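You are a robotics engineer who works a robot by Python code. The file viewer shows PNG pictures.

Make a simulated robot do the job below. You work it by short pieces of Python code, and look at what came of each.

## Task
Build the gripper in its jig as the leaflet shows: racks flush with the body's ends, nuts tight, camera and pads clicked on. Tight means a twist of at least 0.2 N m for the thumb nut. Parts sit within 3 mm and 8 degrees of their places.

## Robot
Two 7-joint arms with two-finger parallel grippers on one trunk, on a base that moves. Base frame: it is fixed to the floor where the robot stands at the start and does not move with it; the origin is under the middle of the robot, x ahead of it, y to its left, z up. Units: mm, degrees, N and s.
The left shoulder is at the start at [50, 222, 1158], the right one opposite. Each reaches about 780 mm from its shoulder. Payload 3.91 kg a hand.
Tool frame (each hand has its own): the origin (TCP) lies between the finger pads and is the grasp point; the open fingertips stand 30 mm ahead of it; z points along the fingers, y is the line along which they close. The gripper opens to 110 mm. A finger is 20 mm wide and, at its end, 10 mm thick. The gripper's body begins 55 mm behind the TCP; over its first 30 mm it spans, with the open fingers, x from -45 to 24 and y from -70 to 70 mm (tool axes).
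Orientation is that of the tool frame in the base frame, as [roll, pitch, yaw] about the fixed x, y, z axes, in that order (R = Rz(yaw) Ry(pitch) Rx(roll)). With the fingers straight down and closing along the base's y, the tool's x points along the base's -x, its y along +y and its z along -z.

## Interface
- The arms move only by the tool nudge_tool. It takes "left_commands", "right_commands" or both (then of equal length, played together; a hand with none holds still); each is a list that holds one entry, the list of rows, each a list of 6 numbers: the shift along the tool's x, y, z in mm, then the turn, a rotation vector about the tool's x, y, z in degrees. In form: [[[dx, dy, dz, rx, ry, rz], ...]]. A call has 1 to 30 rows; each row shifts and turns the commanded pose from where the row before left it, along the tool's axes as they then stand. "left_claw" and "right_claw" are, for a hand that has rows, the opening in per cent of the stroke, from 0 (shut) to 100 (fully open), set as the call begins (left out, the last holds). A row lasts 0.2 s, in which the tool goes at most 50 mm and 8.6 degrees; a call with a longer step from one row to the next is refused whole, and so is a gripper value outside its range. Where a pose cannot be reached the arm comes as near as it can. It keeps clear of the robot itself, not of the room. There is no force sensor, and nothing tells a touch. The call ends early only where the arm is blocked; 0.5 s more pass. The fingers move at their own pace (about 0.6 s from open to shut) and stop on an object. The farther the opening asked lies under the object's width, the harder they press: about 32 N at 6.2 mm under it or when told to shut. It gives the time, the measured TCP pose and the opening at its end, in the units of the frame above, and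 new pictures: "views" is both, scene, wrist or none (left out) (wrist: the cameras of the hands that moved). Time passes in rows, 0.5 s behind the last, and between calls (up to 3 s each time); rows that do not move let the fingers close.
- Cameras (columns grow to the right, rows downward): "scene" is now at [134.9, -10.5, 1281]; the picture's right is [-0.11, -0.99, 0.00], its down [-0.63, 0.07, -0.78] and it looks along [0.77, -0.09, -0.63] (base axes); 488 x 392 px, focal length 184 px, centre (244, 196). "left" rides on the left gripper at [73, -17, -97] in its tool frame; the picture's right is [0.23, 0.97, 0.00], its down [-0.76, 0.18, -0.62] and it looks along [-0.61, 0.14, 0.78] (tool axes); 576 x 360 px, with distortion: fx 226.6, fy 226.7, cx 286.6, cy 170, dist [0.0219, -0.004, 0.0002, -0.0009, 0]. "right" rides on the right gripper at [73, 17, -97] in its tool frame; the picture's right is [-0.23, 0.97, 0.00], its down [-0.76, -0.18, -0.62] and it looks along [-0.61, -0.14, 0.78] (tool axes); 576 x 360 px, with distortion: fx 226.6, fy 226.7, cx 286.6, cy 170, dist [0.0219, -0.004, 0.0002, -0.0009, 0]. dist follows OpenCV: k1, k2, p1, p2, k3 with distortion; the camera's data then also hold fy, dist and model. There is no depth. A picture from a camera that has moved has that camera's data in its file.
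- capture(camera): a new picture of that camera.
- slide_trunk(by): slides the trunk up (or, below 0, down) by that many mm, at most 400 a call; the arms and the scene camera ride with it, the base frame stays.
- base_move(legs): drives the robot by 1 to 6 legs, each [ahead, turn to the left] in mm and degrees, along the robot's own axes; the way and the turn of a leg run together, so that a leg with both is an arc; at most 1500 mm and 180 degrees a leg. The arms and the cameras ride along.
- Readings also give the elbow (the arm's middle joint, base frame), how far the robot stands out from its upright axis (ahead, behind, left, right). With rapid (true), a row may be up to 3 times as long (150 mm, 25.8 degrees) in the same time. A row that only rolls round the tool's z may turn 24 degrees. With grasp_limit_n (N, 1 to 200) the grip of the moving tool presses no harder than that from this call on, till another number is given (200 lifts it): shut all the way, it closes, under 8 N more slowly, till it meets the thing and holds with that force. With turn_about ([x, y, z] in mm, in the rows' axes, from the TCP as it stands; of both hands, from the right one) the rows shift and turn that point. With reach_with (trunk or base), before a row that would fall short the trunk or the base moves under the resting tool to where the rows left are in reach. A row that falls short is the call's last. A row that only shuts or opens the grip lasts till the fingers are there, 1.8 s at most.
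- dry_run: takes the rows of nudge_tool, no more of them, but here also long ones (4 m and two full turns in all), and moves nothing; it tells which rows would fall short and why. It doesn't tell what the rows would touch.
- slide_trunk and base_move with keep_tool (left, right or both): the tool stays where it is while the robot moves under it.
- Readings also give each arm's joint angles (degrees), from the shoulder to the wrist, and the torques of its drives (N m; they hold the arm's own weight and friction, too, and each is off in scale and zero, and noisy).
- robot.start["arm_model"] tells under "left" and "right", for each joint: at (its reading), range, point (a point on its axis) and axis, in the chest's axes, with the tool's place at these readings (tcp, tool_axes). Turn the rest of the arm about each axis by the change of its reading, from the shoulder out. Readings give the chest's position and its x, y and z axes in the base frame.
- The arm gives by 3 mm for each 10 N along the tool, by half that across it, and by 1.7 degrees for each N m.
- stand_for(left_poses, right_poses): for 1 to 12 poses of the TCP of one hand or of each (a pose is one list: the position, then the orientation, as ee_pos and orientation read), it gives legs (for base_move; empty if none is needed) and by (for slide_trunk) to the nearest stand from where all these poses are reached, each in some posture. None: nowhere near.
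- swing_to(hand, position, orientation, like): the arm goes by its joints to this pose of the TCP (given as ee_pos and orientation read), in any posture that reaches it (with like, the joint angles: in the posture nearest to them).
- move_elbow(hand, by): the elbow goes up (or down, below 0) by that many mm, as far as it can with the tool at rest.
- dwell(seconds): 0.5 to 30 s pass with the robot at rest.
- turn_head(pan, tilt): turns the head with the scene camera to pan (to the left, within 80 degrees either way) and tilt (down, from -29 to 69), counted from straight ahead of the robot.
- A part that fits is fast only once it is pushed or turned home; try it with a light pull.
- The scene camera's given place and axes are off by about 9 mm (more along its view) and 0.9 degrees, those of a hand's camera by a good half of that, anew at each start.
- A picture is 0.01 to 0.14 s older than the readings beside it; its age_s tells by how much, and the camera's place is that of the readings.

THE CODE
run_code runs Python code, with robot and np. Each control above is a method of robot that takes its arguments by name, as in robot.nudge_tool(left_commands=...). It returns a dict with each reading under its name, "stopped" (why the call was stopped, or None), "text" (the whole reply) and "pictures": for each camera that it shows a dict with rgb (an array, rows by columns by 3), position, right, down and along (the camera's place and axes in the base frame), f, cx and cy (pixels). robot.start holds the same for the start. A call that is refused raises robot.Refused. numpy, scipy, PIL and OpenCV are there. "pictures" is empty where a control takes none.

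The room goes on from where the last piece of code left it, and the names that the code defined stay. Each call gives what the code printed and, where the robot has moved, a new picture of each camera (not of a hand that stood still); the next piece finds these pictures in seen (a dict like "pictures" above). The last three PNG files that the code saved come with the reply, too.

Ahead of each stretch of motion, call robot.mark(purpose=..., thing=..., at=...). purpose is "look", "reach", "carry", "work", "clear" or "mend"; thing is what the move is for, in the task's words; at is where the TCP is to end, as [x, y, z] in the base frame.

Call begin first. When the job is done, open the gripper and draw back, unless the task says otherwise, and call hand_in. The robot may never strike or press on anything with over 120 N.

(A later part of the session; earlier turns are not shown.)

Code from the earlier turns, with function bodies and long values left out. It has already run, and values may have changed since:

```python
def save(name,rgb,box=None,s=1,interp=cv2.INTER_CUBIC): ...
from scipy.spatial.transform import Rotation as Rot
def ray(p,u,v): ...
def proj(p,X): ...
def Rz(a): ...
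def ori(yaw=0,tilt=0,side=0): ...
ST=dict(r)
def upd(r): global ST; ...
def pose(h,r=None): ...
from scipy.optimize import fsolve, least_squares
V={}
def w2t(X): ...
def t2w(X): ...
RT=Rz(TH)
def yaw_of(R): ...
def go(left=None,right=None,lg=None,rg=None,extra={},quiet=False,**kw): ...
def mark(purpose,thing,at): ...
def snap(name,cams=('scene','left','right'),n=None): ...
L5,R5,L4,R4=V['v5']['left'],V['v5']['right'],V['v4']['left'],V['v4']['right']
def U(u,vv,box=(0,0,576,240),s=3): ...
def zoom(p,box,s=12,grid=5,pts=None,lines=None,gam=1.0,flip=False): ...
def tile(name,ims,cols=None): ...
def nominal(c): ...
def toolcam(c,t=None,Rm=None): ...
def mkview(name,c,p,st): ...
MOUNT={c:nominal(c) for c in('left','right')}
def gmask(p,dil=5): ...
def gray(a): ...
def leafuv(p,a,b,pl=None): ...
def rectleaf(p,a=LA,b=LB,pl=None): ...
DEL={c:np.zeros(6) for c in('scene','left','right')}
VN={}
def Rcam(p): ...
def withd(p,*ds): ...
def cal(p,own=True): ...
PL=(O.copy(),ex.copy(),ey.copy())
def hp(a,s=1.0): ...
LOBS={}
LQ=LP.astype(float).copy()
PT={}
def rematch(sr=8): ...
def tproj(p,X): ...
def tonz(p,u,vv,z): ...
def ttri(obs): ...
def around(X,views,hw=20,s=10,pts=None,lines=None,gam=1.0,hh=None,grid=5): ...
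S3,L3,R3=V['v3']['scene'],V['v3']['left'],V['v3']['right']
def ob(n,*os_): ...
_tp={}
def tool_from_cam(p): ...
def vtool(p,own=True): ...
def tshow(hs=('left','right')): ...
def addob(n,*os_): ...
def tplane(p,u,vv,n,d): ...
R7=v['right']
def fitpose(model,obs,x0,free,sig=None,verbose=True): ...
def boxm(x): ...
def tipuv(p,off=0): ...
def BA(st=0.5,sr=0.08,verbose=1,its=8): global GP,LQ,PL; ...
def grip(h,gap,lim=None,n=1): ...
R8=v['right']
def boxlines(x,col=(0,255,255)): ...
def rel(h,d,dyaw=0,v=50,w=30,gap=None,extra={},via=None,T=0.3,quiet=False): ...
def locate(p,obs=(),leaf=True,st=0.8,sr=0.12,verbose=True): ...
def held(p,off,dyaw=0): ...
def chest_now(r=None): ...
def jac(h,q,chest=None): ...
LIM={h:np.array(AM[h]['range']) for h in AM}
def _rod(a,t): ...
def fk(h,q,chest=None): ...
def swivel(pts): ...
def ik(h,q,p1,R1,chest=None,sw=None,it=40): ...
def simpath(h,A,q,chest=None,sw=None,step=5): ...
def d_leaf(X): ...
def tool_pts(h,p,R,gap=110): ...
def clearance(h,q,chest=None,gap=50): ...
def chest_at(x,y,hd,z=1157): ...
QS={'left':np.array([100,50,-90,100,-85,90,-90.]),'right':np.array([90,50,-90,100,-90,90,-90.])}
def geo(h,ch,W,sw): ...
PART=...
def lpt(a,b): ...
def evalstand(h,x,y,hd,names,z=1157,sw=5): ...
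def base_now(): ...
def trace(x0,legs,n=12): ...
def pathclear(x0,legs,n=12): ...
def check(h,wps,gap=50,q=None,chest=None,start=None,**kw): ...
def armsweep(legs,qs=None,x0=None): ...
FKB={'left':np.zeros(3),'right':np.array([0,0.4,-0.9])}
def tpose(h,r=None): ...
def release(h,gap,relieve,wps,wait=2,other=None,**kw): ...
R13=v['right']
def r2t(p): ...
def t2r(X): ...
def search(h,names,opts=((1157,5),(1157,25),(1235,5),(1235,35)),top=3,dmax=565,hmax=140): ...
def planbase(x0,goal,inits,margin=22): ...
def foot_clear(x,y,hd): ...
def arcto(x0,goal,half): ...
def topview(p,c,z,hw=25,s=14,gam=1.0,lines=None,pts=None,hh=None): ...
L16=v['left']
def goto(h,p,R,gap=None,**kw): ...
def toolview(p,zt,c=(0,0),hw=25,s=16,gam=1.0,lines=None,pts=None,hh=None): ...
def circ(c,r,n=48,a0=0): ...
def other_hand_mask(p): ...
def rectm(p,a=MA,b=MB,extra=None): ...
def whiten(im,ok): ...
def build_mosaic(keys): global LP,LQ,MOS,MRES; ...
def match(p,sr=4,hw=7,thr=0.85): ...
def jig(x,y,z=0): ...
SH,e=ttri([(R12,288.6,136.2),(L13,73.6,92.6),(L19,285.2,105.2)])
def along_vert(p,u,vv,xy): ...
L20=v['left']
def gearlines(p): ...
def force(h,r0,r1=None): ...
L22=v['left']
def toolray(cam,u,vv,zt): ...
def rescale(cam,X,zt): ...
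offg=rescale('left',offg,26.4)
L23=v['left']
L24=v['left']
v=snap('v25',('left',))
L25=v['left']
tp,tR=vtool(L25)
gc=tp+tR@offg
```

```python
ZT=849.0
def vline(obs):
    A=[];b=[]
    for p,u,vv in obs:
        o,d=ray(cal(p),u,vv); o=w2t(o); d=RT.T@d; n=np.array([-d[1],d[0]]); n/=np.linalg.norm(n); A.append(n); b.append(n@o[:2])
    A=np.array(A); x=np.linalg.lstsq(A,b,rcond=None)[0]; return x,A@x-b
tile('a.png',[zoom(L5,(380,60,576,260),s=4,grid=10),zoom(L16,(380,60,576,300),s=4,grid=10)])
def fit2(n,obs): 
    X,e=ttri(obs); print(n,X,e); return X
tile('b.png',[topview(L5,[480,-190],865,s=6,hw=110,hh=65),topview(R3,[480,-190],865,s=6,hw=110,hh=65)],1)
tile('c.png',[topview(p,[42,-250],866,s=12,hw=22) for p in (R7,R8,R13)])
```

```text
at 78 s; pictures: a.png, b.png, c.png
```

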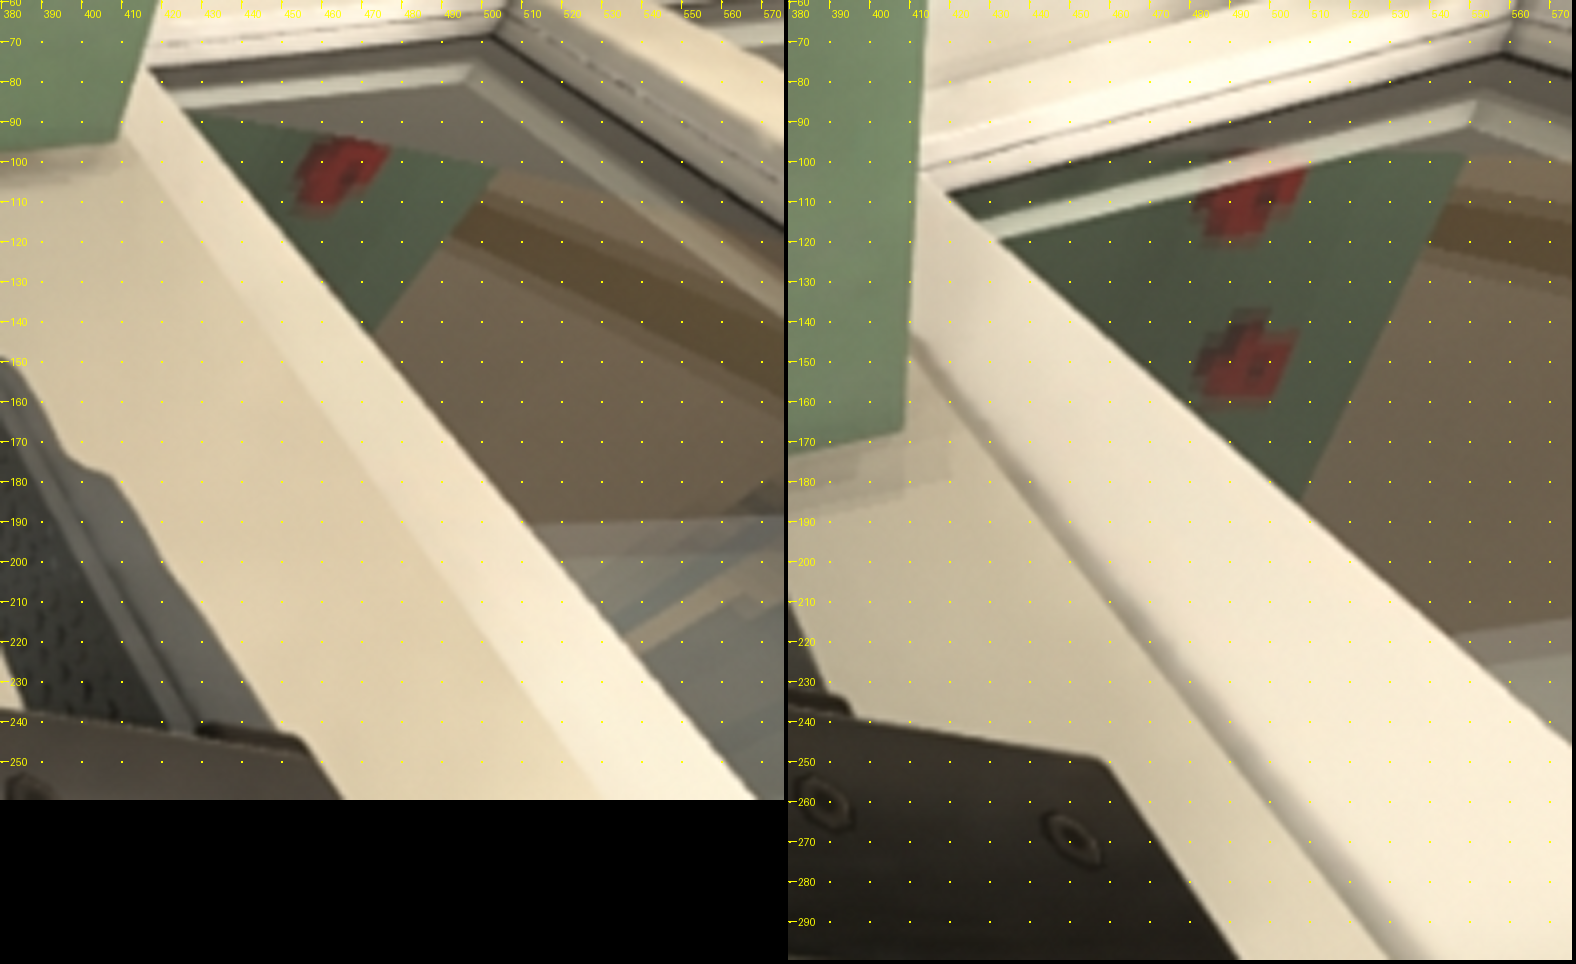

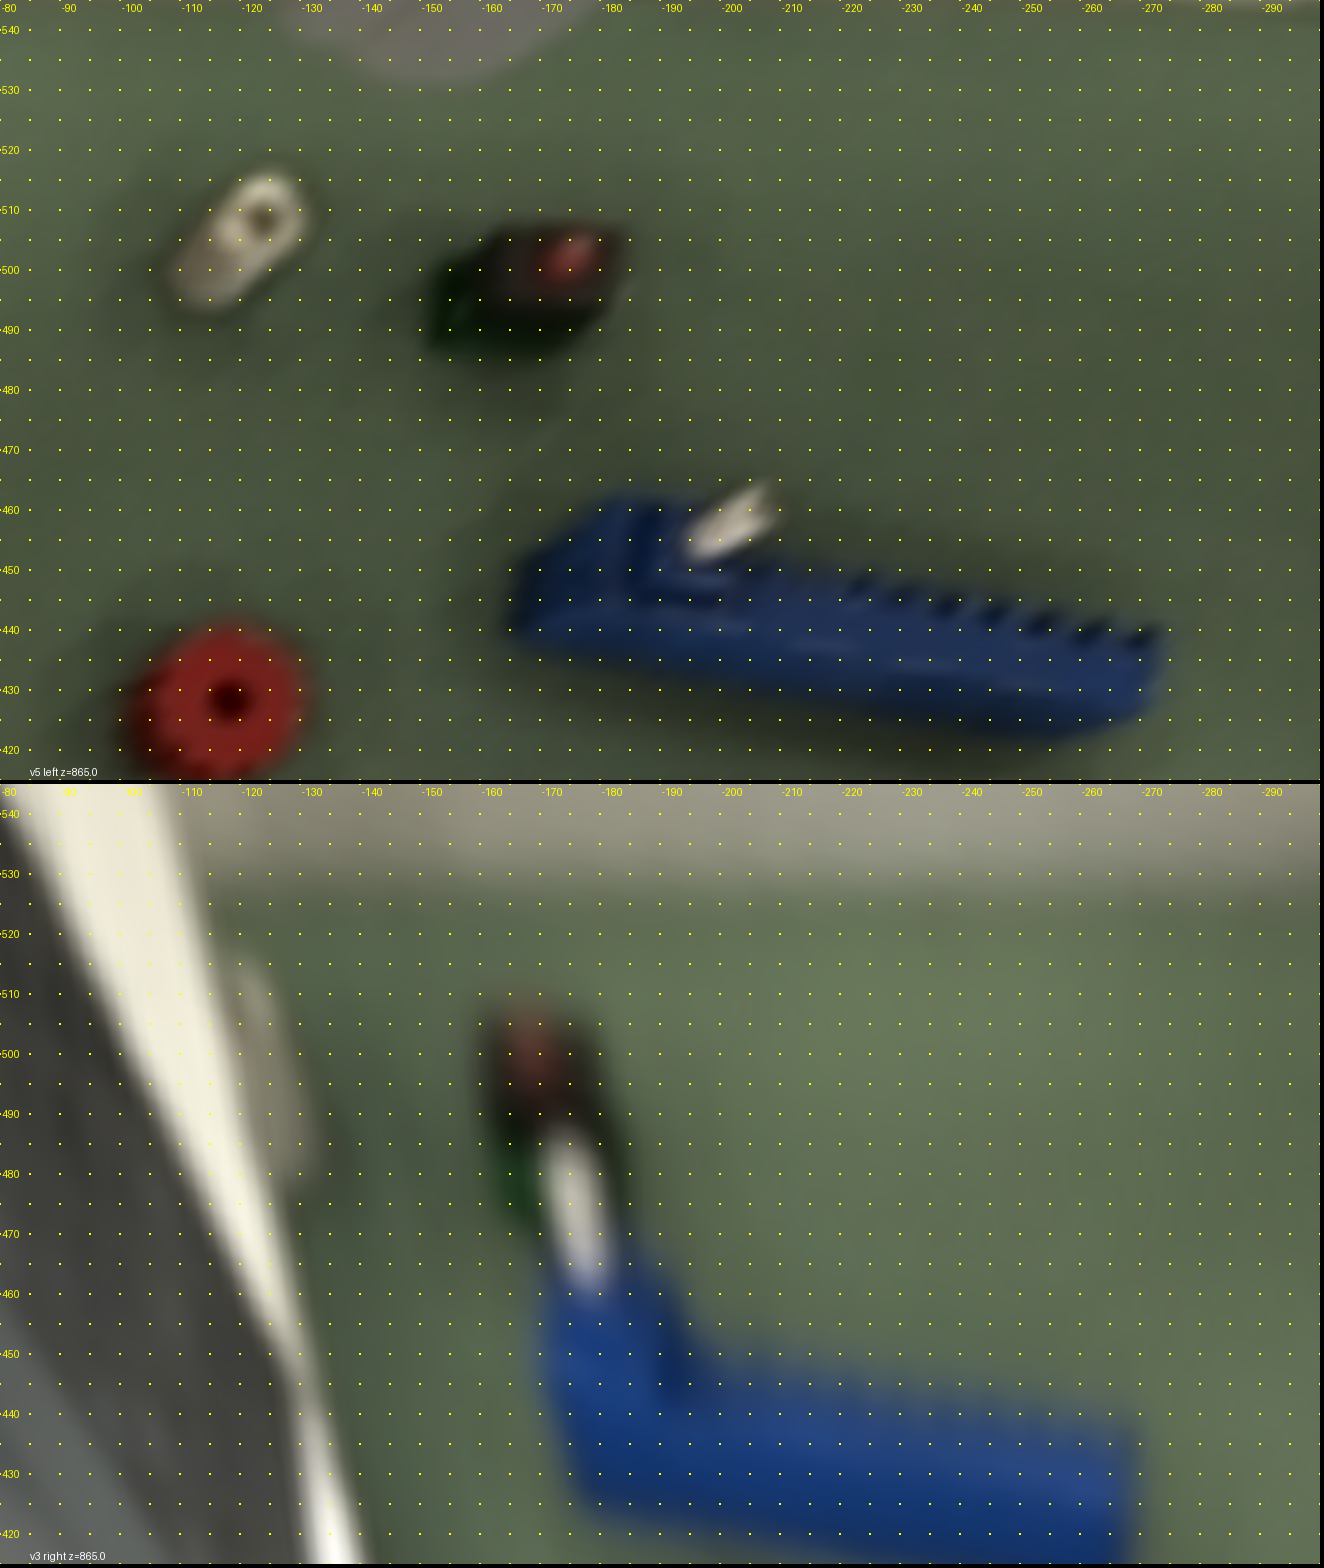

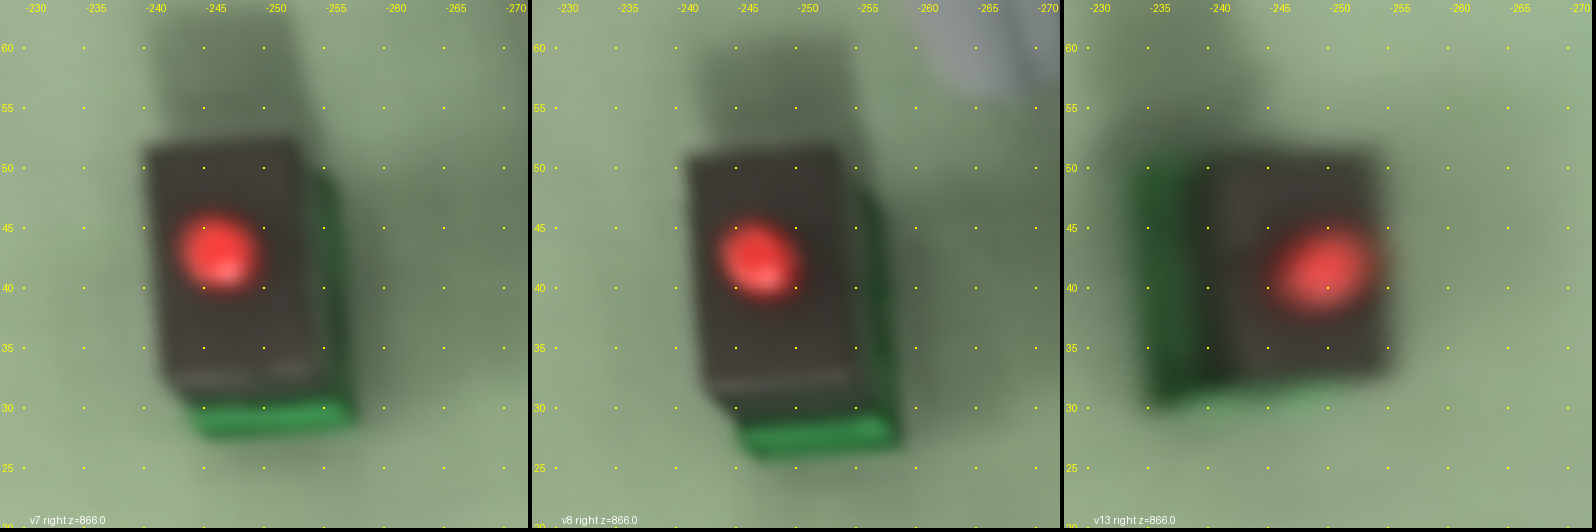

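```python
print(vline([(L5,450,148),(L5,530,260),(L16,413,146),(L16,530,298)]))
WALL=580
def clearance(h,q,chest=None,gap=50):
    p,R,pts,_=fk(h,q,chest); s,e,w=pts[1],pts[3],pts[5]; t=np.linspace(0,1,9)[:,None]
    X=np.r_[s+(e-s)*t,e+(w-e)*t]; r=np.r_[np.linspace(65,55,9),[60,50,42,38,38,38,38,42,46]]
    Xt,rt=tool_pts(h,p,R,gap)
    return (d_leaf(X)-r).min(),(d_leaf(Xt)-rt).min(),(WALL-np.r_[X,Xt][:,0]-np.r_[r,rt]).min()
PART.update(sw2=(498,-171),sp4=(506,-121),rackB=(446,-205))
def tour(h,stand,pts,sw,gap=36,z=1158):
    ch=chest_at(*stand,z); q=None; out=[]
    for n,p,yaw in pts:
        q0=np.array(QS[h] if q is None else q,float)
        best=None
        for q7 in(-120,0,120):
            q0[6]=q7; qq,ep,er=ik(h,q0,np.array(p,float),ori(yaw,0),ch,sw,it=60)
            if best is None or ep+er<best[1]-.5 or (abs(ep+er-best[1])<.5 and abs(qq[6])<abs(best[0][6])): best=(qq,ep+er)
        q=best[0]; mg=np.minimum(q-LIM[h][:,0],LIM[h][:,1]-q)
        print('  %-7s err %4.1f clear %s margin %3.0f(j%d) q %s'%(n,best[1],np.round(clearance(h,q,ch,gap)),mg.min(),mg.argmin()+1,np.round(q)))
ptsR=[('sw1',(42,-247,890),5),('sw1up',(42,-247,960),5),('swR',(82,-59,920),90),('swRup',(82,-59,1000),90),('swL',(127,52,920),0),('swLup',(127,52,1000),0),('via',(250,-290,1000),0),('via2',(430,-290,990),0),('sw2',(498,-171,890),0),('sw2up',(498,-171,950),0),('sp4',(506,-121,890),0),('sp4up',(500,-121,950),0),('pin',(71,-21,925),0),('pinup',(71,-21,1010),0)]
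for st,sw in [((-40,-615,110),10),((-20,-620,120),25)]:
    print(st,sw,foot_clear(*st)); tour('right',st,ptsR,sw)
```

```text
(array([587.8, 351.8]), array([-0.2,  0.3, -1.9,  1.7]))
(-40, -615, 110) 10 (np.float64(30.600063775503713), np.float64(1221.8986676849706))
  sw1     err  0.0 clear [  8. 134. 200.] margin  13(j4) q [  93.   58. -111.  131. -102.   75.   -1.]
  sw1up   err  0.0 clear [ 42. 158. 194.] margin  11(j4) q [ 106.   59. -110.  133.  -88.   80.   -2.]
  swR     err  0.0 clear [ 12.  77. 217.] margin  37(j6) q [  94.   54. -105.   90.  -88.   78. -124.]
  swRup   err  0.0 clear [ 47. 117. 215.] margin  29(j6) q [ 107.   54. -108.   91.  -80.   86. -125.]
  swL     err  0.1 clear [ 38.  60. 276.] margin  34(j6) q [  89.   42. -101.   51.  -83.   81.  -62.]
  swLup   err  0.0 clear [ 60. 100. 274.] margin  26(j6) q [ 100.   42. -104.   51.  -80.   89.  -62.]
  via     err 167.4 clear [128. 148.  96.] margin   0(j1) q [ 170.   89. -147.  144.  -74.   90.  -35.]
  via2    err  0.1 clear [100.  46.  87.] margin  15(j2) q [ 74. 132. -81. 116. -82.  83. -85.]
  sw2     err  0.0 clear [113.  94.  36.] margin  39(j6) q [  95.  105. -108.   79.  -88.   76.  -97.]
  sw2up   err  0.0 clear [114.  64.  36.] margin  33(j6) q [ 74. 107. -83.  81. -84.  82. -96.]
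  sp4     err  0.0 clear [104. 101.  28.] margin  17(j3) q [ 117.   95. -130.   64.  -86.   77. -101.]
  sp4up   err  0.0 clear [107.  66.  34.] margin  32(j6) q [ 57.  97. -67.  67. -83.  83. -99.]
  pin     err 181.7 clear [ 72. 193. 220.] margin   0(j1) q [-66. 128.  75.  86. -86.  80. -37.]
  pinup   err 79.0 clear [ 80. 191. 238.] margin   0(j1) q [-66. 131.  74.  80. -79.  88. -40.]
(-20, -620, 120) 25 (np.float64(32.08728949292765), np.float64(1226.3392594112167))
  sw1     err  0.0 clear [ 56. 134. 229.] margin   4(j3) q [ 119.   60. -143.  136. -100.   61.    8.]
  sw1up   err  0.0 clear [ 99. 158. 214.] margin   1(j3) q [ 138.   60. -146.  139.  -84.   66.    1.]
  swR     err  0.0 clear [ 53.  77. 222.] margin   8(j3) q [ 119.   61. -139.   98.  -79.   67. -122.]
  swRup   err  0.0 clear [ 95. 117. 219.] margin   2(j3) q [ 136.   59. -145.   98.  -70.   74. -124.]
  swL     err  0.0 clear [ 47.  60. 260.] margin  21(j3) q [ 104.   55. -126.   63.  -71.   72.  -57.]
  swLup   err  0.0 clear [ 78. 100. 259.] margin  14(j3) q [ 117.   54. -133.   64.  -67.   80.  -58.]
  via     err 275.4 clear [105. 216. 142.] margin   0(j1) q [ 170.   75. -147.  144.  -55.   73.  -43.]
  via2    err 386.4 clear [ 77. 189. 128.] margin   0(j1) q [ 170.   85. -147.  144.  -53.   94.  -37.]
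  sw2     err  0.0 clear [111.  94.  36.] margin  29(j2) q [ 72. 118. -99.  83. -78.  66. -98.]
  sw2up   err  0.1 clear [113.  64.  36.] margin  25(j2) q [ 61. 122. -86.  85. -73.  71. -99.]
  sp4     err  0.0 clear [103. 101.  28.] margin  39(j2) q [  70.  108.  -97.   70.  -74.   68. -102.]
  sp4up   err  0.0 clear [109.  66.  34.] margin  34(j2) q [  55.  113.  -79.   73.  -71.   73. -101.]
  pin     err  7.8 clear [ 59. 116. 246.] margin   0(j1) q [-66. 123.  48.  87. -75.  69. -38.]
  pinup   err  0.0 clear [ 96. 153. 244.] margin  14(j1) q [-52. 125.  42.  87. -68.  77. -40.]
at 78 s; pictures: none, as the robot has not moved
```

```python
def geo2(h,ch,W,sw):
    s=ch[0]+ch[1]@[50,222*(1 if h=='left' else -1),0]; d=np.linalg.norm(W-s)
    if d>583 or d<200: return None
    u=(W-s)/d; a=(298**2-289**2+d*d)/(2*d); ro=np.sqrt(298**2-a*a); upv=np.array([0,0,1.])-u*u[2]; upv/=np.linalg.norm(upv); o=np.cross(upv,u)*(1 if h=='left' else -1)
    e=s+u*a+ro*(o*np.cos(np.radians(sw))+upv*np.sin(np.radians(sw))); t=np.linspace(0,1,9)[:,None]
    X=np.r_[s+(e-s)*t,e+(W-e)*t[:7]]; r=np.r_[np.linspace(65,55,9),[60,50,42,38,38,38,38]]
    ua=ch[1].T@(e-s)/298
    return d,(d_leaf(X)-r).min(),(WALL-X[:,0]-r).min(),np.degrees(np.arccos(abs(ua[1]))),abs(ua[1])*0+np.degrees(np.arctan2(ua[0],abs(ua[1])))
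def search2(h,poses,zs=(1158,1200,1238),sws=(5,15),top=3,dmax=570,hds=range(60,131,5),xs=range(-200,80,10)):
    sg=1 if h=='left' else -1; res=[]
    for x in xs:
        ys=[y for y in range(420,700,5) if foot_clear(x,sg*y,-sg*90)[0]>=26 and foot_clear(x,sg*y,-sg*90)[1]>=24][:5:2]
        for y in ys:
            for hd in hds:
                for z in zs:
                    for sw in sws:
                        ch=chest_at(x,sg*y,-sg*hd,z); gs=[]
                        for p in poses:
                            g=geo2(h,ch,np.array(p,float)+[0,0,190],sw)
                            if g is None: break
                            gs.append(g)
                        else:
                            a=np.array(gs); res.append((round(float(min(a[:,1].min(),a[:,2].min(),dmax+30-a[:,0].max(),a[:,0].min()-195)),1),x,sg*y,-sg*hd,z,sw,np.round([a[:,0].max(),a[:,0].min(),a[:,1].min(),a[:,2].min(),a[:,4].min()]).tolist()))
    res.sort(reverse=True)
    for z in zs:
        for sw in sws:
            for r_ in [r_ for r_ in res if r_[4:6]==(z,sw)][:top]: print('  ',r_)
search2('right',[(42,-247,890),(82,-59,920),(127,52,920),(127,52,1000),(498,-171,890),(506,-121,890),(330,-290,1030),(450,-270,980),(71,-21,925)],top=2)
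print('swivel now',swivel(fk('right',ST['right_joint angles'])[2]),swivel(fk('left',ST['left_joint angles'])[2]))
```

```text
(35.1, -110, -590, 100, 1158, 5, [562.0, 273.0, 35.0, 71.0, -24.0])
   (34.3, -110, -600, 105, 1158, 5, [563.0, 264.0, 34.0, 73.0, -31.0])
   (44.8, -100, -605, 110, 1158, 15, [555.0, 253.0, 46.0, 71.0, -39.0])
   (44.6, -100, -595, 105, 1158, 15, [553.0, 261.0, 45.0, 69.0, -33.0])
   (37.0, -90, -620, 115, 1200, 5, [563.0, 267.0, 37.0, 73.0, -44.0])
   (36.9, -100, -605, 110, 1200, 5, [563.0, 269.0, 37.0, 73.0, -38.0])
   (47.9, -70, -625, 115, 1200, 15, [552.0, 276.0, 48.0, 67.0, -42.0])
   (47.9, -80, -610, 110, 1200, 15, [551.0, 277.0, 48.0, 67.0, -36.0])
   (39.7, -90, -600, 115, 1238, 5, [560.0, 270.0, 40.0, 73.0, -48.0])
   (39.4, -70, -625, 120, 1238, 5, [561.0, 279.0, 41.0, 72.0, -50.0])
   (50.3, -50, -630, 120, 1238, 15, [549.0, 283.0, 50.0, 66.0, -47.0])
   (49.5, -40, -635, 120, 1238, 15, [548.0, 279.0, 50.0, 63.0, -45.0])
swivel now 8.0352841387507 7.78564658627613
at 78 s; pictures: none, as the robot has not moved
```

```python
STR=np.array([-105,-597,103.])
p,R=tpose('left')
wp=[(p+[0,0,75],R,120),(r2t([310,160,1080]),R)]
ql=check('left',wp,gap=42)
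best=None
for half in range(-40,-75,-2):
    legs=arcto(base_now(),STR,half); c=pathclear(base_now(),legs,40).min(0)
    if c[0]>=24: break
print(half,legs,c); armsweep(legs,{'left':ql})
mark('clear','the gear',wp[-1][0])
release('left',42,[0,0,4],wp)
v=snap('v26',('left','scene')); L26=v['left']; locate(L26)
tile('a.png',around(jig(0,0,15),[L26],hw=45,s=9))
```

```text
left ik err 0.1 0.0 clear arm/tool/wall [ 99.4  79.9 251.4] joint margins [ 58.  48.  48.  16.  79.  20. 117.] end q [112.  50. -89. 128. -68.  95.  -7.] elbow [ 268.6  374.7 1236.2]
-52 [[0.0, -57.868733021869446], [1297.4144716800345, 104.0], [0.0, 135.86873302186945]] [ 27.  141.2]
left sweep clear arm/tool/wall [ 94.2 163.6 184.9] to the other leaflet tcp/elbow [719. 592.] elbow z 1236 end tcp [-331.6 -328.1 1079.7]
right sweep clear arm/tool/wall [116.2 176.8 142.1] to the other leaflet tcp/elbow [840. 883.] elbow z 1250 end tcp [ -62.  -282.3 1078.3]
left [11.97, 250.33, 1080.69] read [  12.7  249.9 1081.6] yaw 14.89 z-axis [0.21, -0.15] gap 41.6 
   q [112.7, 50.2, -89.6, 128.4, -67.7, 95.0, -7.0] tq [8.48, -2.09, 4.4, -2.18, -0.06, -0.13, 0.12] elb [ 270.2  375.1 1239. ]
t 81.8 stopped None base [-205.8  524.9] -79.0 chest [-205.6  525.8 1159. ]
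('v26', 'left') n 120 corr [0.3 0.1 0. ] [-0.08, -0.03, 0.04] rms 0.08 pts [] tool [11.61, 251.15, 1080.78]
at 82 s; pictures: scene, left, a.png
```

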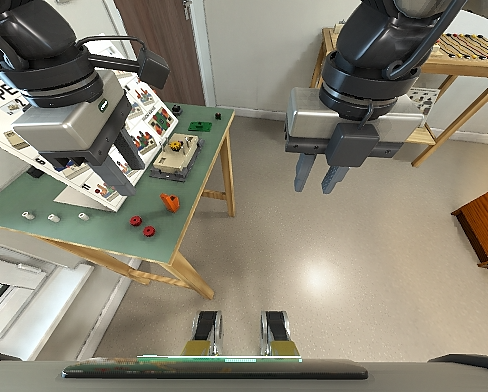

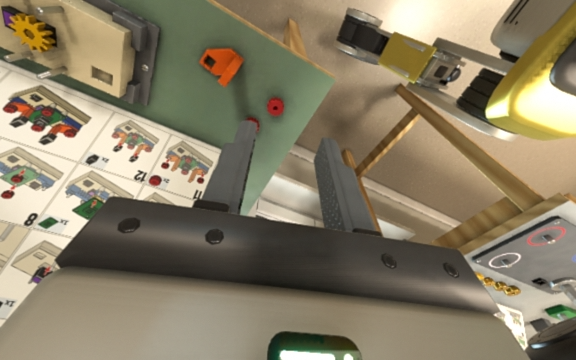

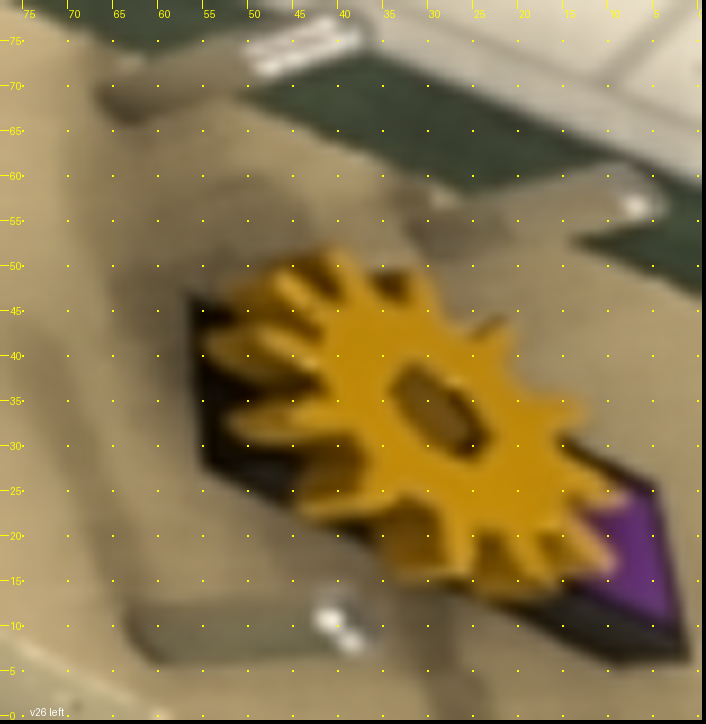

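```python
def finish_arc(goal):
    x0=base_now(); d=np.array(goal[:2])-x0[:2]; ch=np.degrees(np.arctan2(d[1],d[0])); half=(x0[2]-ch+180)%360-180
    L=arcto(x0,goal,half); return L[1:]
mark('reach','the switches',[-62,-282,1078])
legs=arcto(base_now(),STR,-54)
r=upd(robot.base_move(legs=[legs[0],[legs[1][0]*.62,legs[1][1]*.62]])); print(r['stopped'],base_now())
if not r['stopped']:
    l2=finish_arc(STR); c=pathclear(base_now(),l2,30).min(0); print(l2,c)
    if c[0]>18: r=upd(robot.base_move(legs=l2))
tshow(); print(foot_clear(*base_now()))
v=snap('v27'); save('a.png',v['scene']['rgb'],None,3)
```

```text
None [-389.9 -218.   -70. ]
[[481.10476405157215, 33.875912220046246], [0.0, 139.12408777995375]] [ 22.2 907. ]
left [-329.17, -336.01, 1080.85] read [-329.8 -335.4 1081.1] yaw -162.91 z-axis [-0.15, 0.05] gap 41.6 
   q [112.5, 50.1, -89.5, 128.2, -67.7, 95.2, -7.1] tq [8.58, -1.49, 4.91, -1.59, -0.05, 0.04, 0.15] elb [-581.3 -468.4 1237.1]
right [-59.51, -287.87, 1079.76] read [ -59.9 -288.1 1079.7] yaw -81.89 z-axis [0.25, 0.14] gap 30.3 
   q [112.3, 40.0, -88.1, 128.0, -66.6, 92.4, 93.9] tq [9.44, -0.38, 5.03, -2.11, -0.03, -0.03, 0.01] elb [ 224.2 -246.4 1252.8]
t 97.4 stopped None base [-100.7 -603.6] 103.3 chest [-100.  -604.2 1160.2]
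(np.float64(37.82067542982935), np.float64(1213.8279615645772))
at 97 s; pictures: scene, right, left, a.png
```

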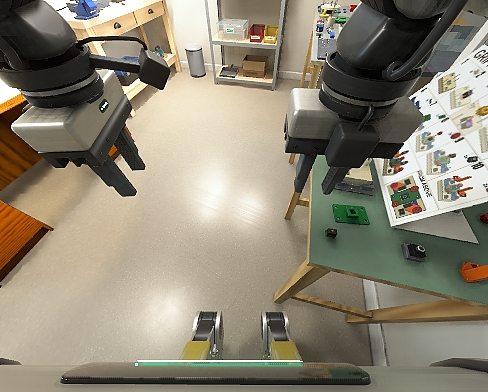

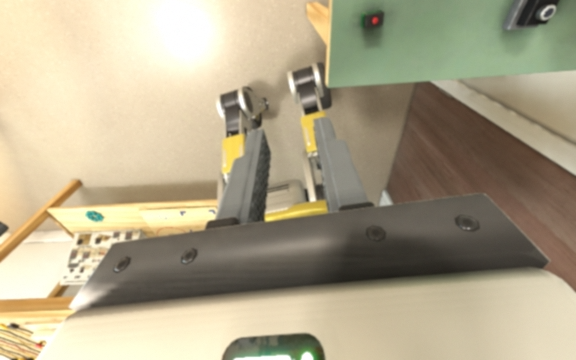

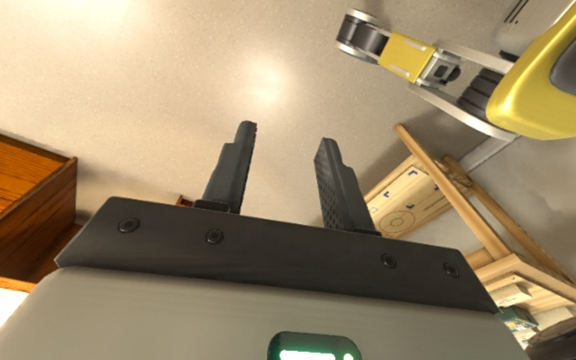

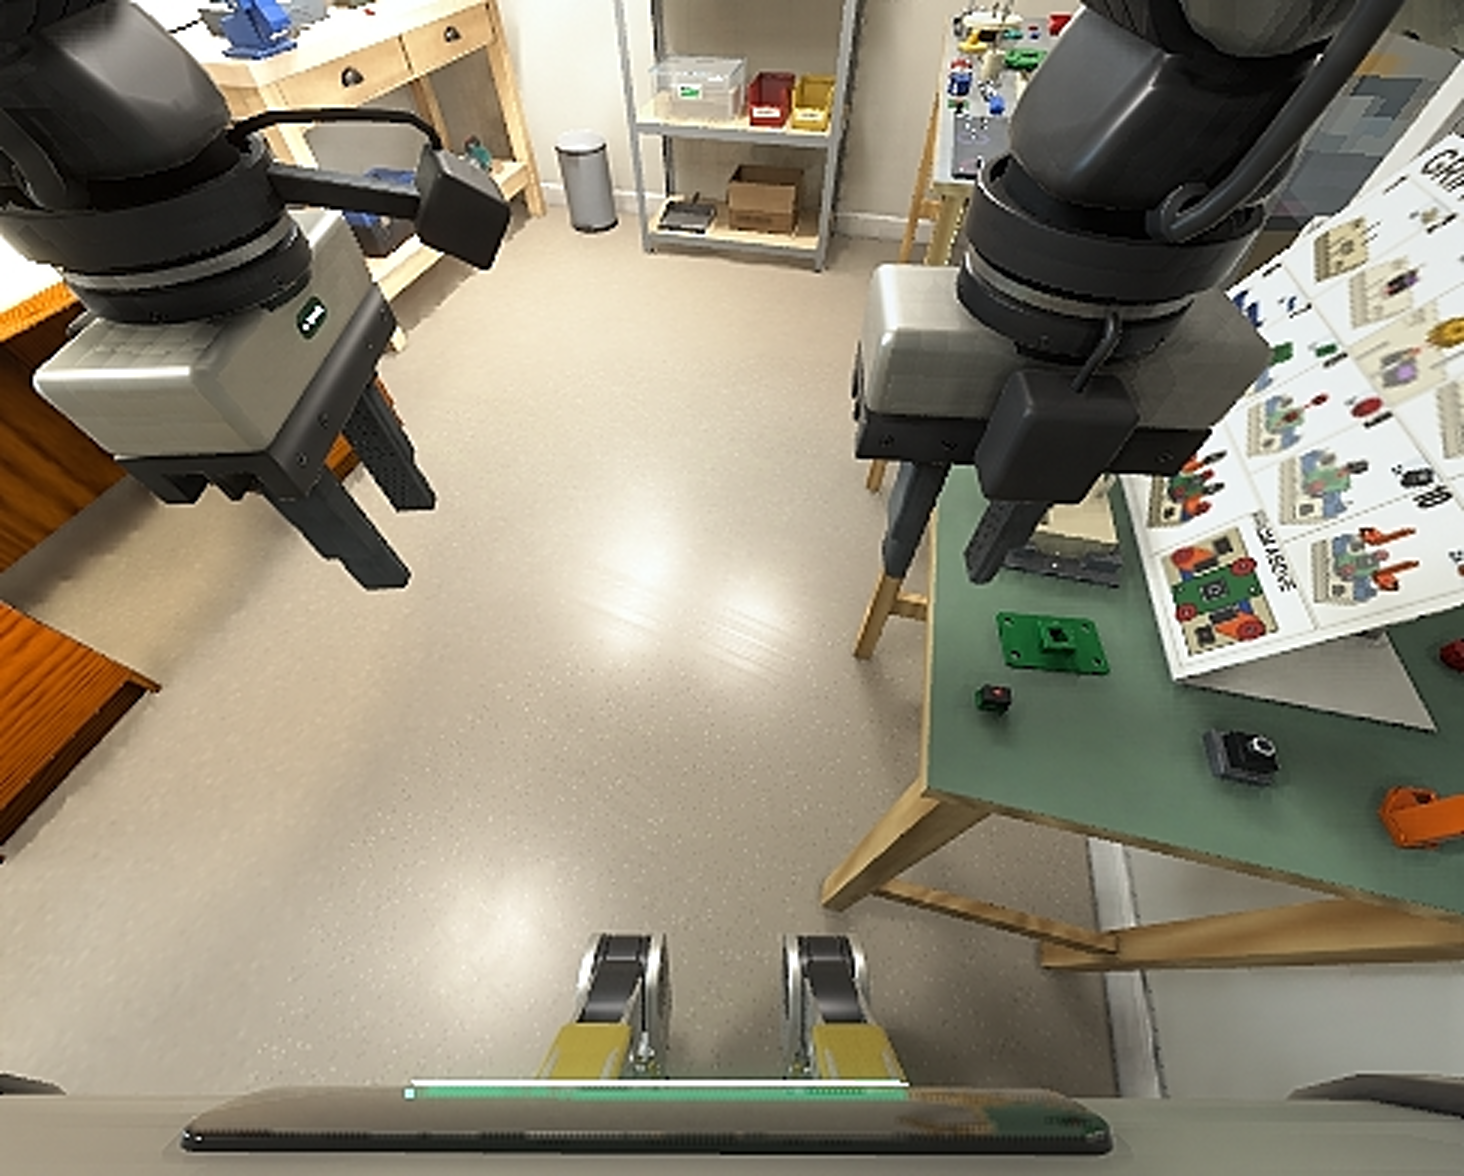

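```python
S27=v['scene']; locate(S27); print(tonz(S27,333,231,868))
wp=[([41.8,-247.3,985],ori(-85,0)),([41.8,-247.3,925],ori(-85,0),110)]
check('right',wp,gap=40)
mark('reach','switch 1',[41.8,-247.3,890])
go(right=wp,rg=38)
v=snap('v28',('right',)); R28=v['right']; locate(R28)
tile('a.png',[topview(R28,[42,-247],866.5,s=16,hw=22,gam=.8)]+around([42,-247,860],[R28],hw=25,s=14,gam=.8))
```

```text
('v27', 'scene') n 37 corr [-0.   1.9 -1.1] [0.12, -0.02, -0.15] rms 0.15 pts [] tool 
[  42.2 -248.7  868. ]
right ik err 0.1 0.0 clear arm/tool/wall [ 54.8 122.7 196. ] joint margins [58. 63. 43. 10. 67. 23. 78.] end q [  93.   64. -104.  133.  -97.   81.   78.] elbow [ 321.4 -299.5 1164.1]
right [41.21, -246.71, 924.11] read [  41.6 -248.   925.3] yaw -84.86 z-axis [-0.05, -0.06] gap 38.0 
   q [94.0, 63.5, -104.6, 133.6, -96.3, 80.8, 78.6] tq [7.64, -0.84, 4.83, 0.04, -0.08, -0.12, -0.03] elb [ 323.1 -298.  1164.2]
t 99.7 stopped None base [-100.7 -603.6] 103.3 chest [ -99.4 -602.9 1156.8]
no landmarks
at 100 s; pictures: scene, right, a.png
```

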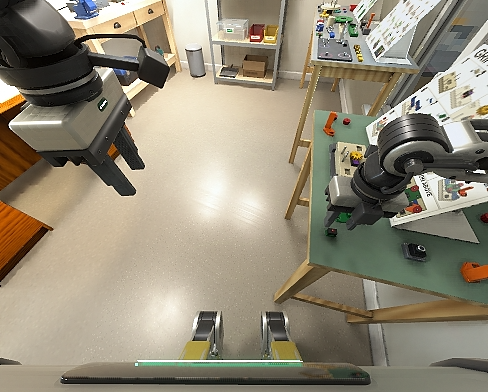

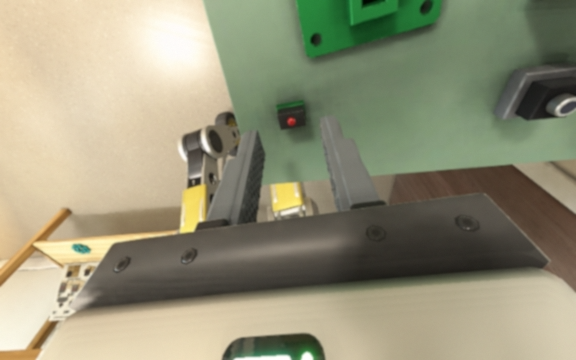

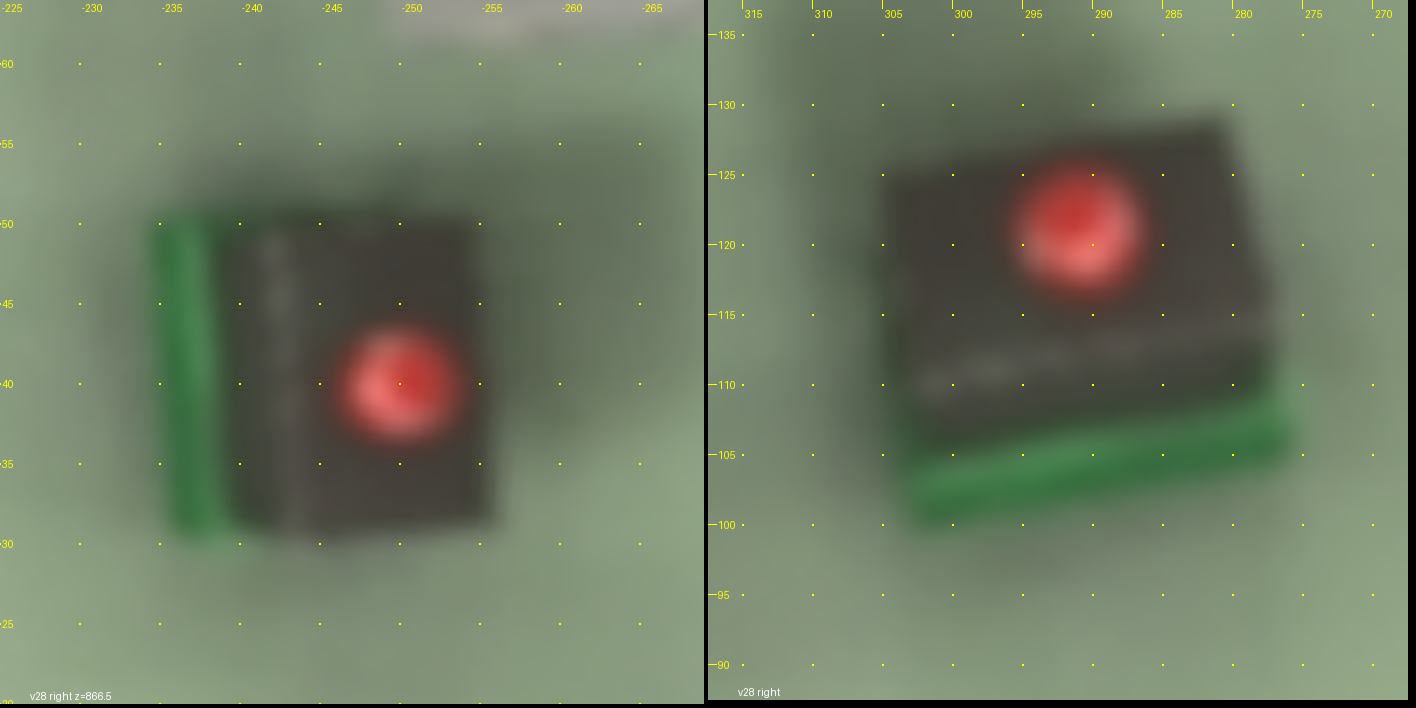

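```python
def fused(h,st,pc):
    pf=fk(h,st[h+'_joint angles'],chest_now(st))[0]; pr=w2t(st[h+'_ee_pos']); return 0.4*(pf+FKB[h])+0.35*pc+0.25*(pr+FKB[h])
# bias of FK / reading / camera data against the leaflet-located views
for h in('left','right'):
    D=[]
    for k,o in LOBS.items():
        if k[1]==h and len(o)>=30 and k[0] not in('v0','v10l'):
            p=V[k[0]][h]; st=p['st']; tv=vtool(p)[0]
            if h=='left' and k[0] in('v9','v10','v11','v12','v13','v22'): continue
            D.append(np.r_[tv-fk(h,st[h+'_joint angles'],chest_now(st))[0],tv-w2t(st[h+'_ee_pos']),tv-w2t(tool_from_cam(p)[0])])
    D=np.array(D); print(h,len(D),'mean',np.round(D.mean(0),2).tolist(),'sd',np.round(D.std(0),2).tolist(), 'sd of mean of three',np.round(D.reshape(-1,3,3).mean(1).std(0),2).tolist())
```

```text
left 10 mean [-0.08, 0.28, 0.97, -0.61, 0.81, 0.01, 0.04, 0.48, 0.11] sd [0.53, 0.44, 0.99, 0.42, 0.4, 0.65, 0.64, 0.71, 0.52] sd of mean of three [0.34, 0.38, 0.42]
right 8 mean [-0.46, 0.91, -0.52, -0.52, 1.06, 0.07, 0.39, -0.25, -0.09] sd [0.44, 0.77, 0.69, 0.46, 0.78, 0.38, 0.48, 0.61, 0.53] sd of mean of three [0.25, 0.54, 0.28]
at 100 s; pictures: none, as the robot has not moved
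```

```python
BIAS={'left':np.array([-0.2,0.5,0.3]),'right':np.array([-0.2,0.55,-0.15])}
def fused(h,st,pc): return (fk(h,st[h+'_joint angles'],chest_now(st))[0]+w2t(st[h+'_ee_pos'])+pc)/3+BIAS[h]
def tpose(h,r=None):
    key=(h,ST['time_s'],'g')
    if key not in _tp:
        pc,Rc=tool_from_cam(dict(robot.capture(camera=h)['pictures'][h],cam=h)); _tp[key]=(fused(h,ST,w2t(pc)),RT.T@Rc)
    return _tp[key]
def prior(p):
    if p['cam']=='scene': return np.zeros(6)
    pc,Rc=tool_from_cam(p); d=RT@(fused(p['cam'],p['st'],w2t(pc))-w2t(pc))
    Rr=pose(p['cam'],p['st'])[1]; Rf=RT@fk(p['cam'],p['st'][p['cam']+'_joint angles'],chest_now(p['st']))[1]
    w=(Rot.from_matrix(Rr@Rc.T).as_rotvec()+Rot.from_matrix(Rf@Rc.T).as_rotvec())/3
    d=d+np.cross(w,np.array(p['position'])-pc); return np.r_[Rcam(p).T@d,np.degrees(Rcam(p).T@w)]
def locate(p,obs=(),leaf=True,st=0.45,sr=0.09,verbose=True):
    k=(p['name'],p['cam']); d0=prior(p); VN[k]=d0
    o=match(p,sr=4) if leaf else {}
    if len(o)<4: o={}
    ks=list(o); X=[PL[0]+LQ[i,0]*PL[1]+LQ[i,1]*PL[2] for i in ks]; uv=[o[i] for i in ks]; w=[0.3]*len(ks)
    for n,u,vv in obs: X.append(PT[n] if isinstance(n,str) else t2w(n)); uv.append([u,vv]); w.append(0.35)
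    if not X:
        if verbose: print(k,'no landmarks; tool',np.round(vtool(p)[0],2).tolist() if p['cam']!='scene' else '')
        return
    X=np.array(X); uv=np.array(uv); w=np.array(w)[:,None]
    f=lambda d: np.r_[((proj(withd(p,DEL[p['cam']],d),X)-uv)/w).ravel(),(d-d0)/([st]*3+[sr]*3)]
    s=least_squares(f,d0,loss='soft_l1',f_scale=2); VN[k]=s.x
    if len(o)>=6: LOBS[k]=o
    if verbose:
        r=(s.fun[:-6].reshape(-1,2)*w); print(k,'n',len(ks),'corr',np.round(RT.T@Rcam(p)@(s.x-d0)[:3],2),'rms %.2f'%np.sqrt((r**2).mean()),'pts',np.round(r[len(ks):],1).tolist(), 'tool',np.round(vtool(p)[0],2).tolist() if p['cam']!='scene' else '')
for p in(R7,R8,R28): locate(p,leaf=False)
def swm(x):
    M=boxm(x); B=boxm(dict(x,l=x['bl'],w=x['bw'],z=x['zb'],h=0)); M.update({'B'+k[1:]:B[k] for k in B if k[0]=='u'}); return M
obs=[(R7,'tbl',350.3,91.8),(R7,'tbr',332.7,92.6),(R7,'tfr',335,64),(R7,'tfl',354,62.5),(R7,'Bfl',350.5,54.7),(R7,'Bfr',331,56.3),
     (R28,'tbr',305,125.3),(R28,'tfr',280.3,129.5),(R28,'tfl',277,114.5),(R28,'tbl',302.8,109.5),(R28,'Bbl',302.5,99.5),(R28,'Bfl',276,104.3)]
sw=fitpose(swm,obs,dict(x=41.5,y=-247.3,z=867,yaw=5,l=19.5,w=12.5,h=10,bl=21.5,bw=14,zb=849),['x','y','z','yaw','l','w','bl','bw','zb'],sig={'zb':0.6})
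tp,tR=vtool(R28); d=np.array([sw['x'],sw['y'],sw['z']-6.5+29.7])-tp; print(d)
rel('right',d,dyaw=sw['yaw']-90-yaw_of(tR),via=[d[0],d[1],d[2]*.6],v=55,gap=32)
grip('right',0)
v=snap('v29',('right',)); R29=v['right']; locate(R29)
zt=vtool(R29)[0][2]-sw['z']; print(zt)
tile('a.png',[toolview(R29,zt,s=20,hw=18,gam=.7),zoom(R29,(262,115,312,165),s=14,flip=True,gam=.7)])
```

```text
('v7', 'right') no landmarks; tool [68.39, -283.38, 932.85]
('v8', 'right') no landmarks; tool [63.73, -282.41, 909.35]
('v28', 'right') no landmarks; tool [40.9, -246.52, 924.81]
{'x': '41.43+-0.07', 'y': '-248.15+-0.07', 'z': '868.10+-0.19', 'yaw': '4.66+-0.32', 'l': '19.23+-0.15', 'w': '12.61+-0.16', 'bl': '21.08+-0.23', 'bw': '13.82+-0.26', 'zb': '850.76+-0.32'} res [-0.1  0.  -0.1 -0.1  0.2 -0.2  0.3  0.5 -0.6  0.3 -0.3 -0.4  0.2 -0.3  0.1  0.  -0.4 -0.  -0.2  0.  -0.  -0.3  0.1  0. ]
[  0.5  -1.6 -33.5]
right [42.65, -247.88, 890.28] read [  42.2 -248.6  891.8] yaw -85.33 z-axis [0.02, 0.17] gap 31.8 
   q [89.0, 62.9, -107.1, 132.4, -102.6, 77.1, 79.6] tq [7.83, -0.15, 4.8, 0.53, -0.12, -0.12, 0.01] elb [ 320.  -295.8 1151.7]
t 101.1 stopped None base [-100.7 -603.6] 103.3 chest [ -99.4 -602.9 1156.8]
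right [42.65, -247.85, 890.21] read [  42.2 -248.6  891.7] yaw -85.33 z-axis [0.02, 0.17] gap 18.8 
   q [89.0, 62.9, -107.1, 132.4, -102.6, 77.1, 79.7] tq [8.18, 0.27, 4.92, 0.85, -0.03, -0.03, 0.02] elb [ 320.  -295.8 1151.7]
t 101.6 stopped None base [-100.7 -603.6] 103.3 chest [ -99.4 -602.8 1156.8]
('v29', 'right') no landmarks; tool [42.65, -247.86, 890.22]
22.1192797309443
at 102 s; pictures: scene, right, a.png
```

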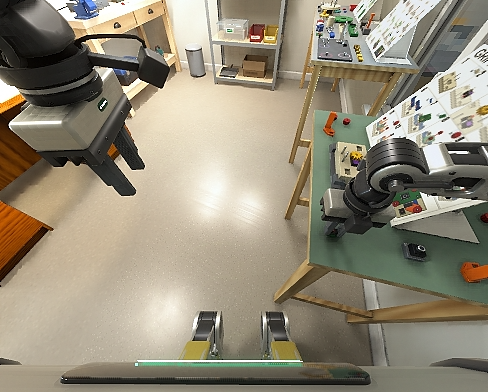

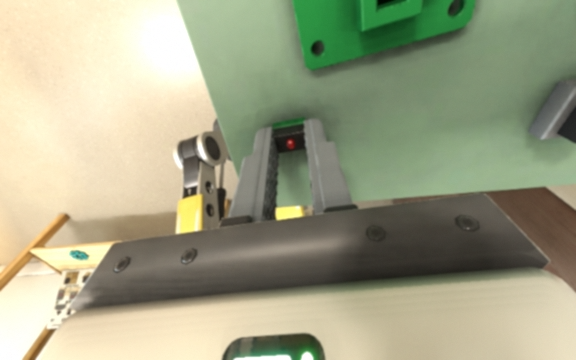

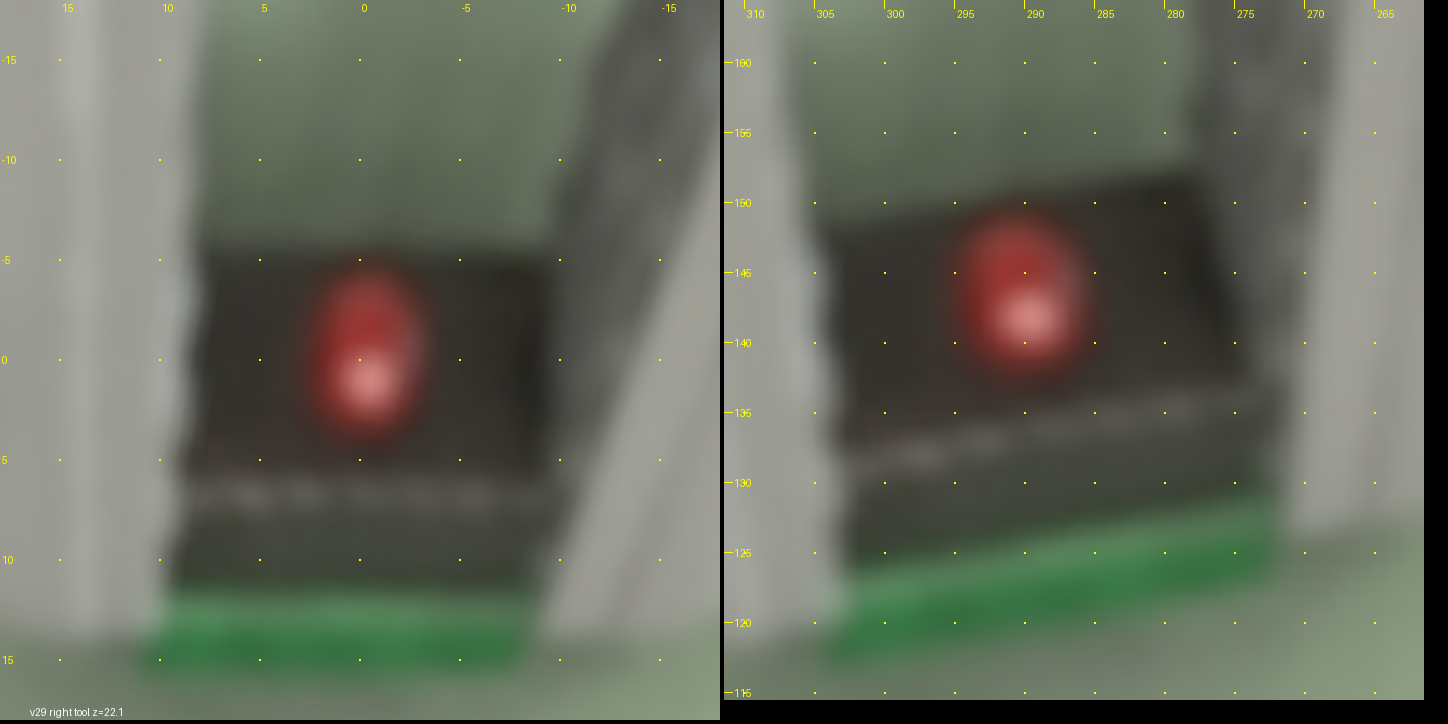

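```python
def toolx(cam,u,vv,x):
    o,d=ray(toolcam(cam,*MOUNT[cam]),u,vv); return o+d*(x-o[0])/d[0]
for q in[(181,110),(174,120),(168,128),(154,129),(137,147),(110,178),(383,153),(396,173),(404,177.5),(408,180),(447,240)]: print(q,toolx('left',*q,10))
offs=np.array([0,-0.4,40.5]); PKR=np.array([82.1,-59.5,885.5]); PKL=np.array([126.9,52.05,885.5]); JY=-0.15
def target(X,off,yaw): R=ori(yaw,0); return np.array(X,float)-R@off,R
tg,Rt=target(PKR+[0,0,12],offs,JY)
p,R=tpose('right')
wp=[(p+[0,0,60],R,110),([60,-150,985],ori(-40,0)),([tg[0],tg[1],985],Rt),(tg,Rt,70)]
check('right',wp,gap=20)
mark('carry','switch 1',tg-[0,0,20])
go(right=wp)
v=snap('v30',('right',)); R30=v['right']; locate(R30)
def err(p,X,off):
    tp,tR=vtool(p); c=tp+tR@off; e=np.array(X)-c; print('part at',np.round(c,2).tolist(),'yaw %.2f'%yaw_of(tR),'error',np.round(e,2).tolist()); return e
e=err(R30,PKR,offs)
def rectl(c,lx,ly,yaw=0): return [np.array(c,float)+Rz(yaw)@[a*lx/2,b*ly/2,0] for a,b in((1,1),(1,-1),(-1,-1),(-1,1),(1,1))]
def inhand(p,L): tp,tR=vtool(p); return [tp+tR@np.array(q,float) for q in L]
tile('a.png',around(PKR+[0,0,8],[R30],hw=35,s=12,gam=.8,lines=[(rectl(PKR,15.3,23),(255,0,255)),(inhand(R30,rectl(offs,13.8,21.1)),(0,255,255))]))
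```

```text
(181, 110) [ 10.  -65.   24.5]
(174, 120) [ 10.  -64.2  11.9]
(168, 128) [ 10.  -63.8   3.1]
(154, 129) [ 10.  -68.9  -0.3]
(137, 147) [ 10.  -68.7 -16.5]
(110, 178) [ 10.  -67.8 -37. ]
(383, 153) [10.  63.  24.6]
(396, 173) [10.  63.7  3.8]
(404, 177.5) [10.  67.5  0.8]
(408, 180) [10.  69.3 -1. ]
(447, 240) [ 10.   69.3 -40.8]
right ik err 0.1 0.0 clear arm/tool/wall [ 38.5 107.8 195.5] joint margins [70. 77. 40. 10. 61. 26. 92.] end q [  93.   54. -100.   89.  -88.   83.  -41.] elbow [ 282.7 -263.4 1163.8]
right [81.59, -59.99, 939.63] read [ 80.8 -60.  938.8] yaw -0.34 z-axis [-0.05, 0.09] gap 18.8 
   q [93.5, 53.9, -100.0, 89.7, -87.9, 82.8, -41.0] tq [12.54, -0.82, 6.29, -0.6, -0.03, -0.14, -0.02] elb [ 281.8 -267.6 1165.5]
t 105.9 stopped None base [-100.7 -603.6] 103.3 chest [ -99.7 -602.8 1157. ]
('v30', 'right') n 8 corr [-0.  -0.1 -0.2] rms 0.15 pts [] tool [81.48, -60.07, 939.41]
part at [81.41, -60.43, 898.91] yaw -0.31 error [0.69, 0.93, -13.41]
at 106 s; pictures: scene, right, a.png
```

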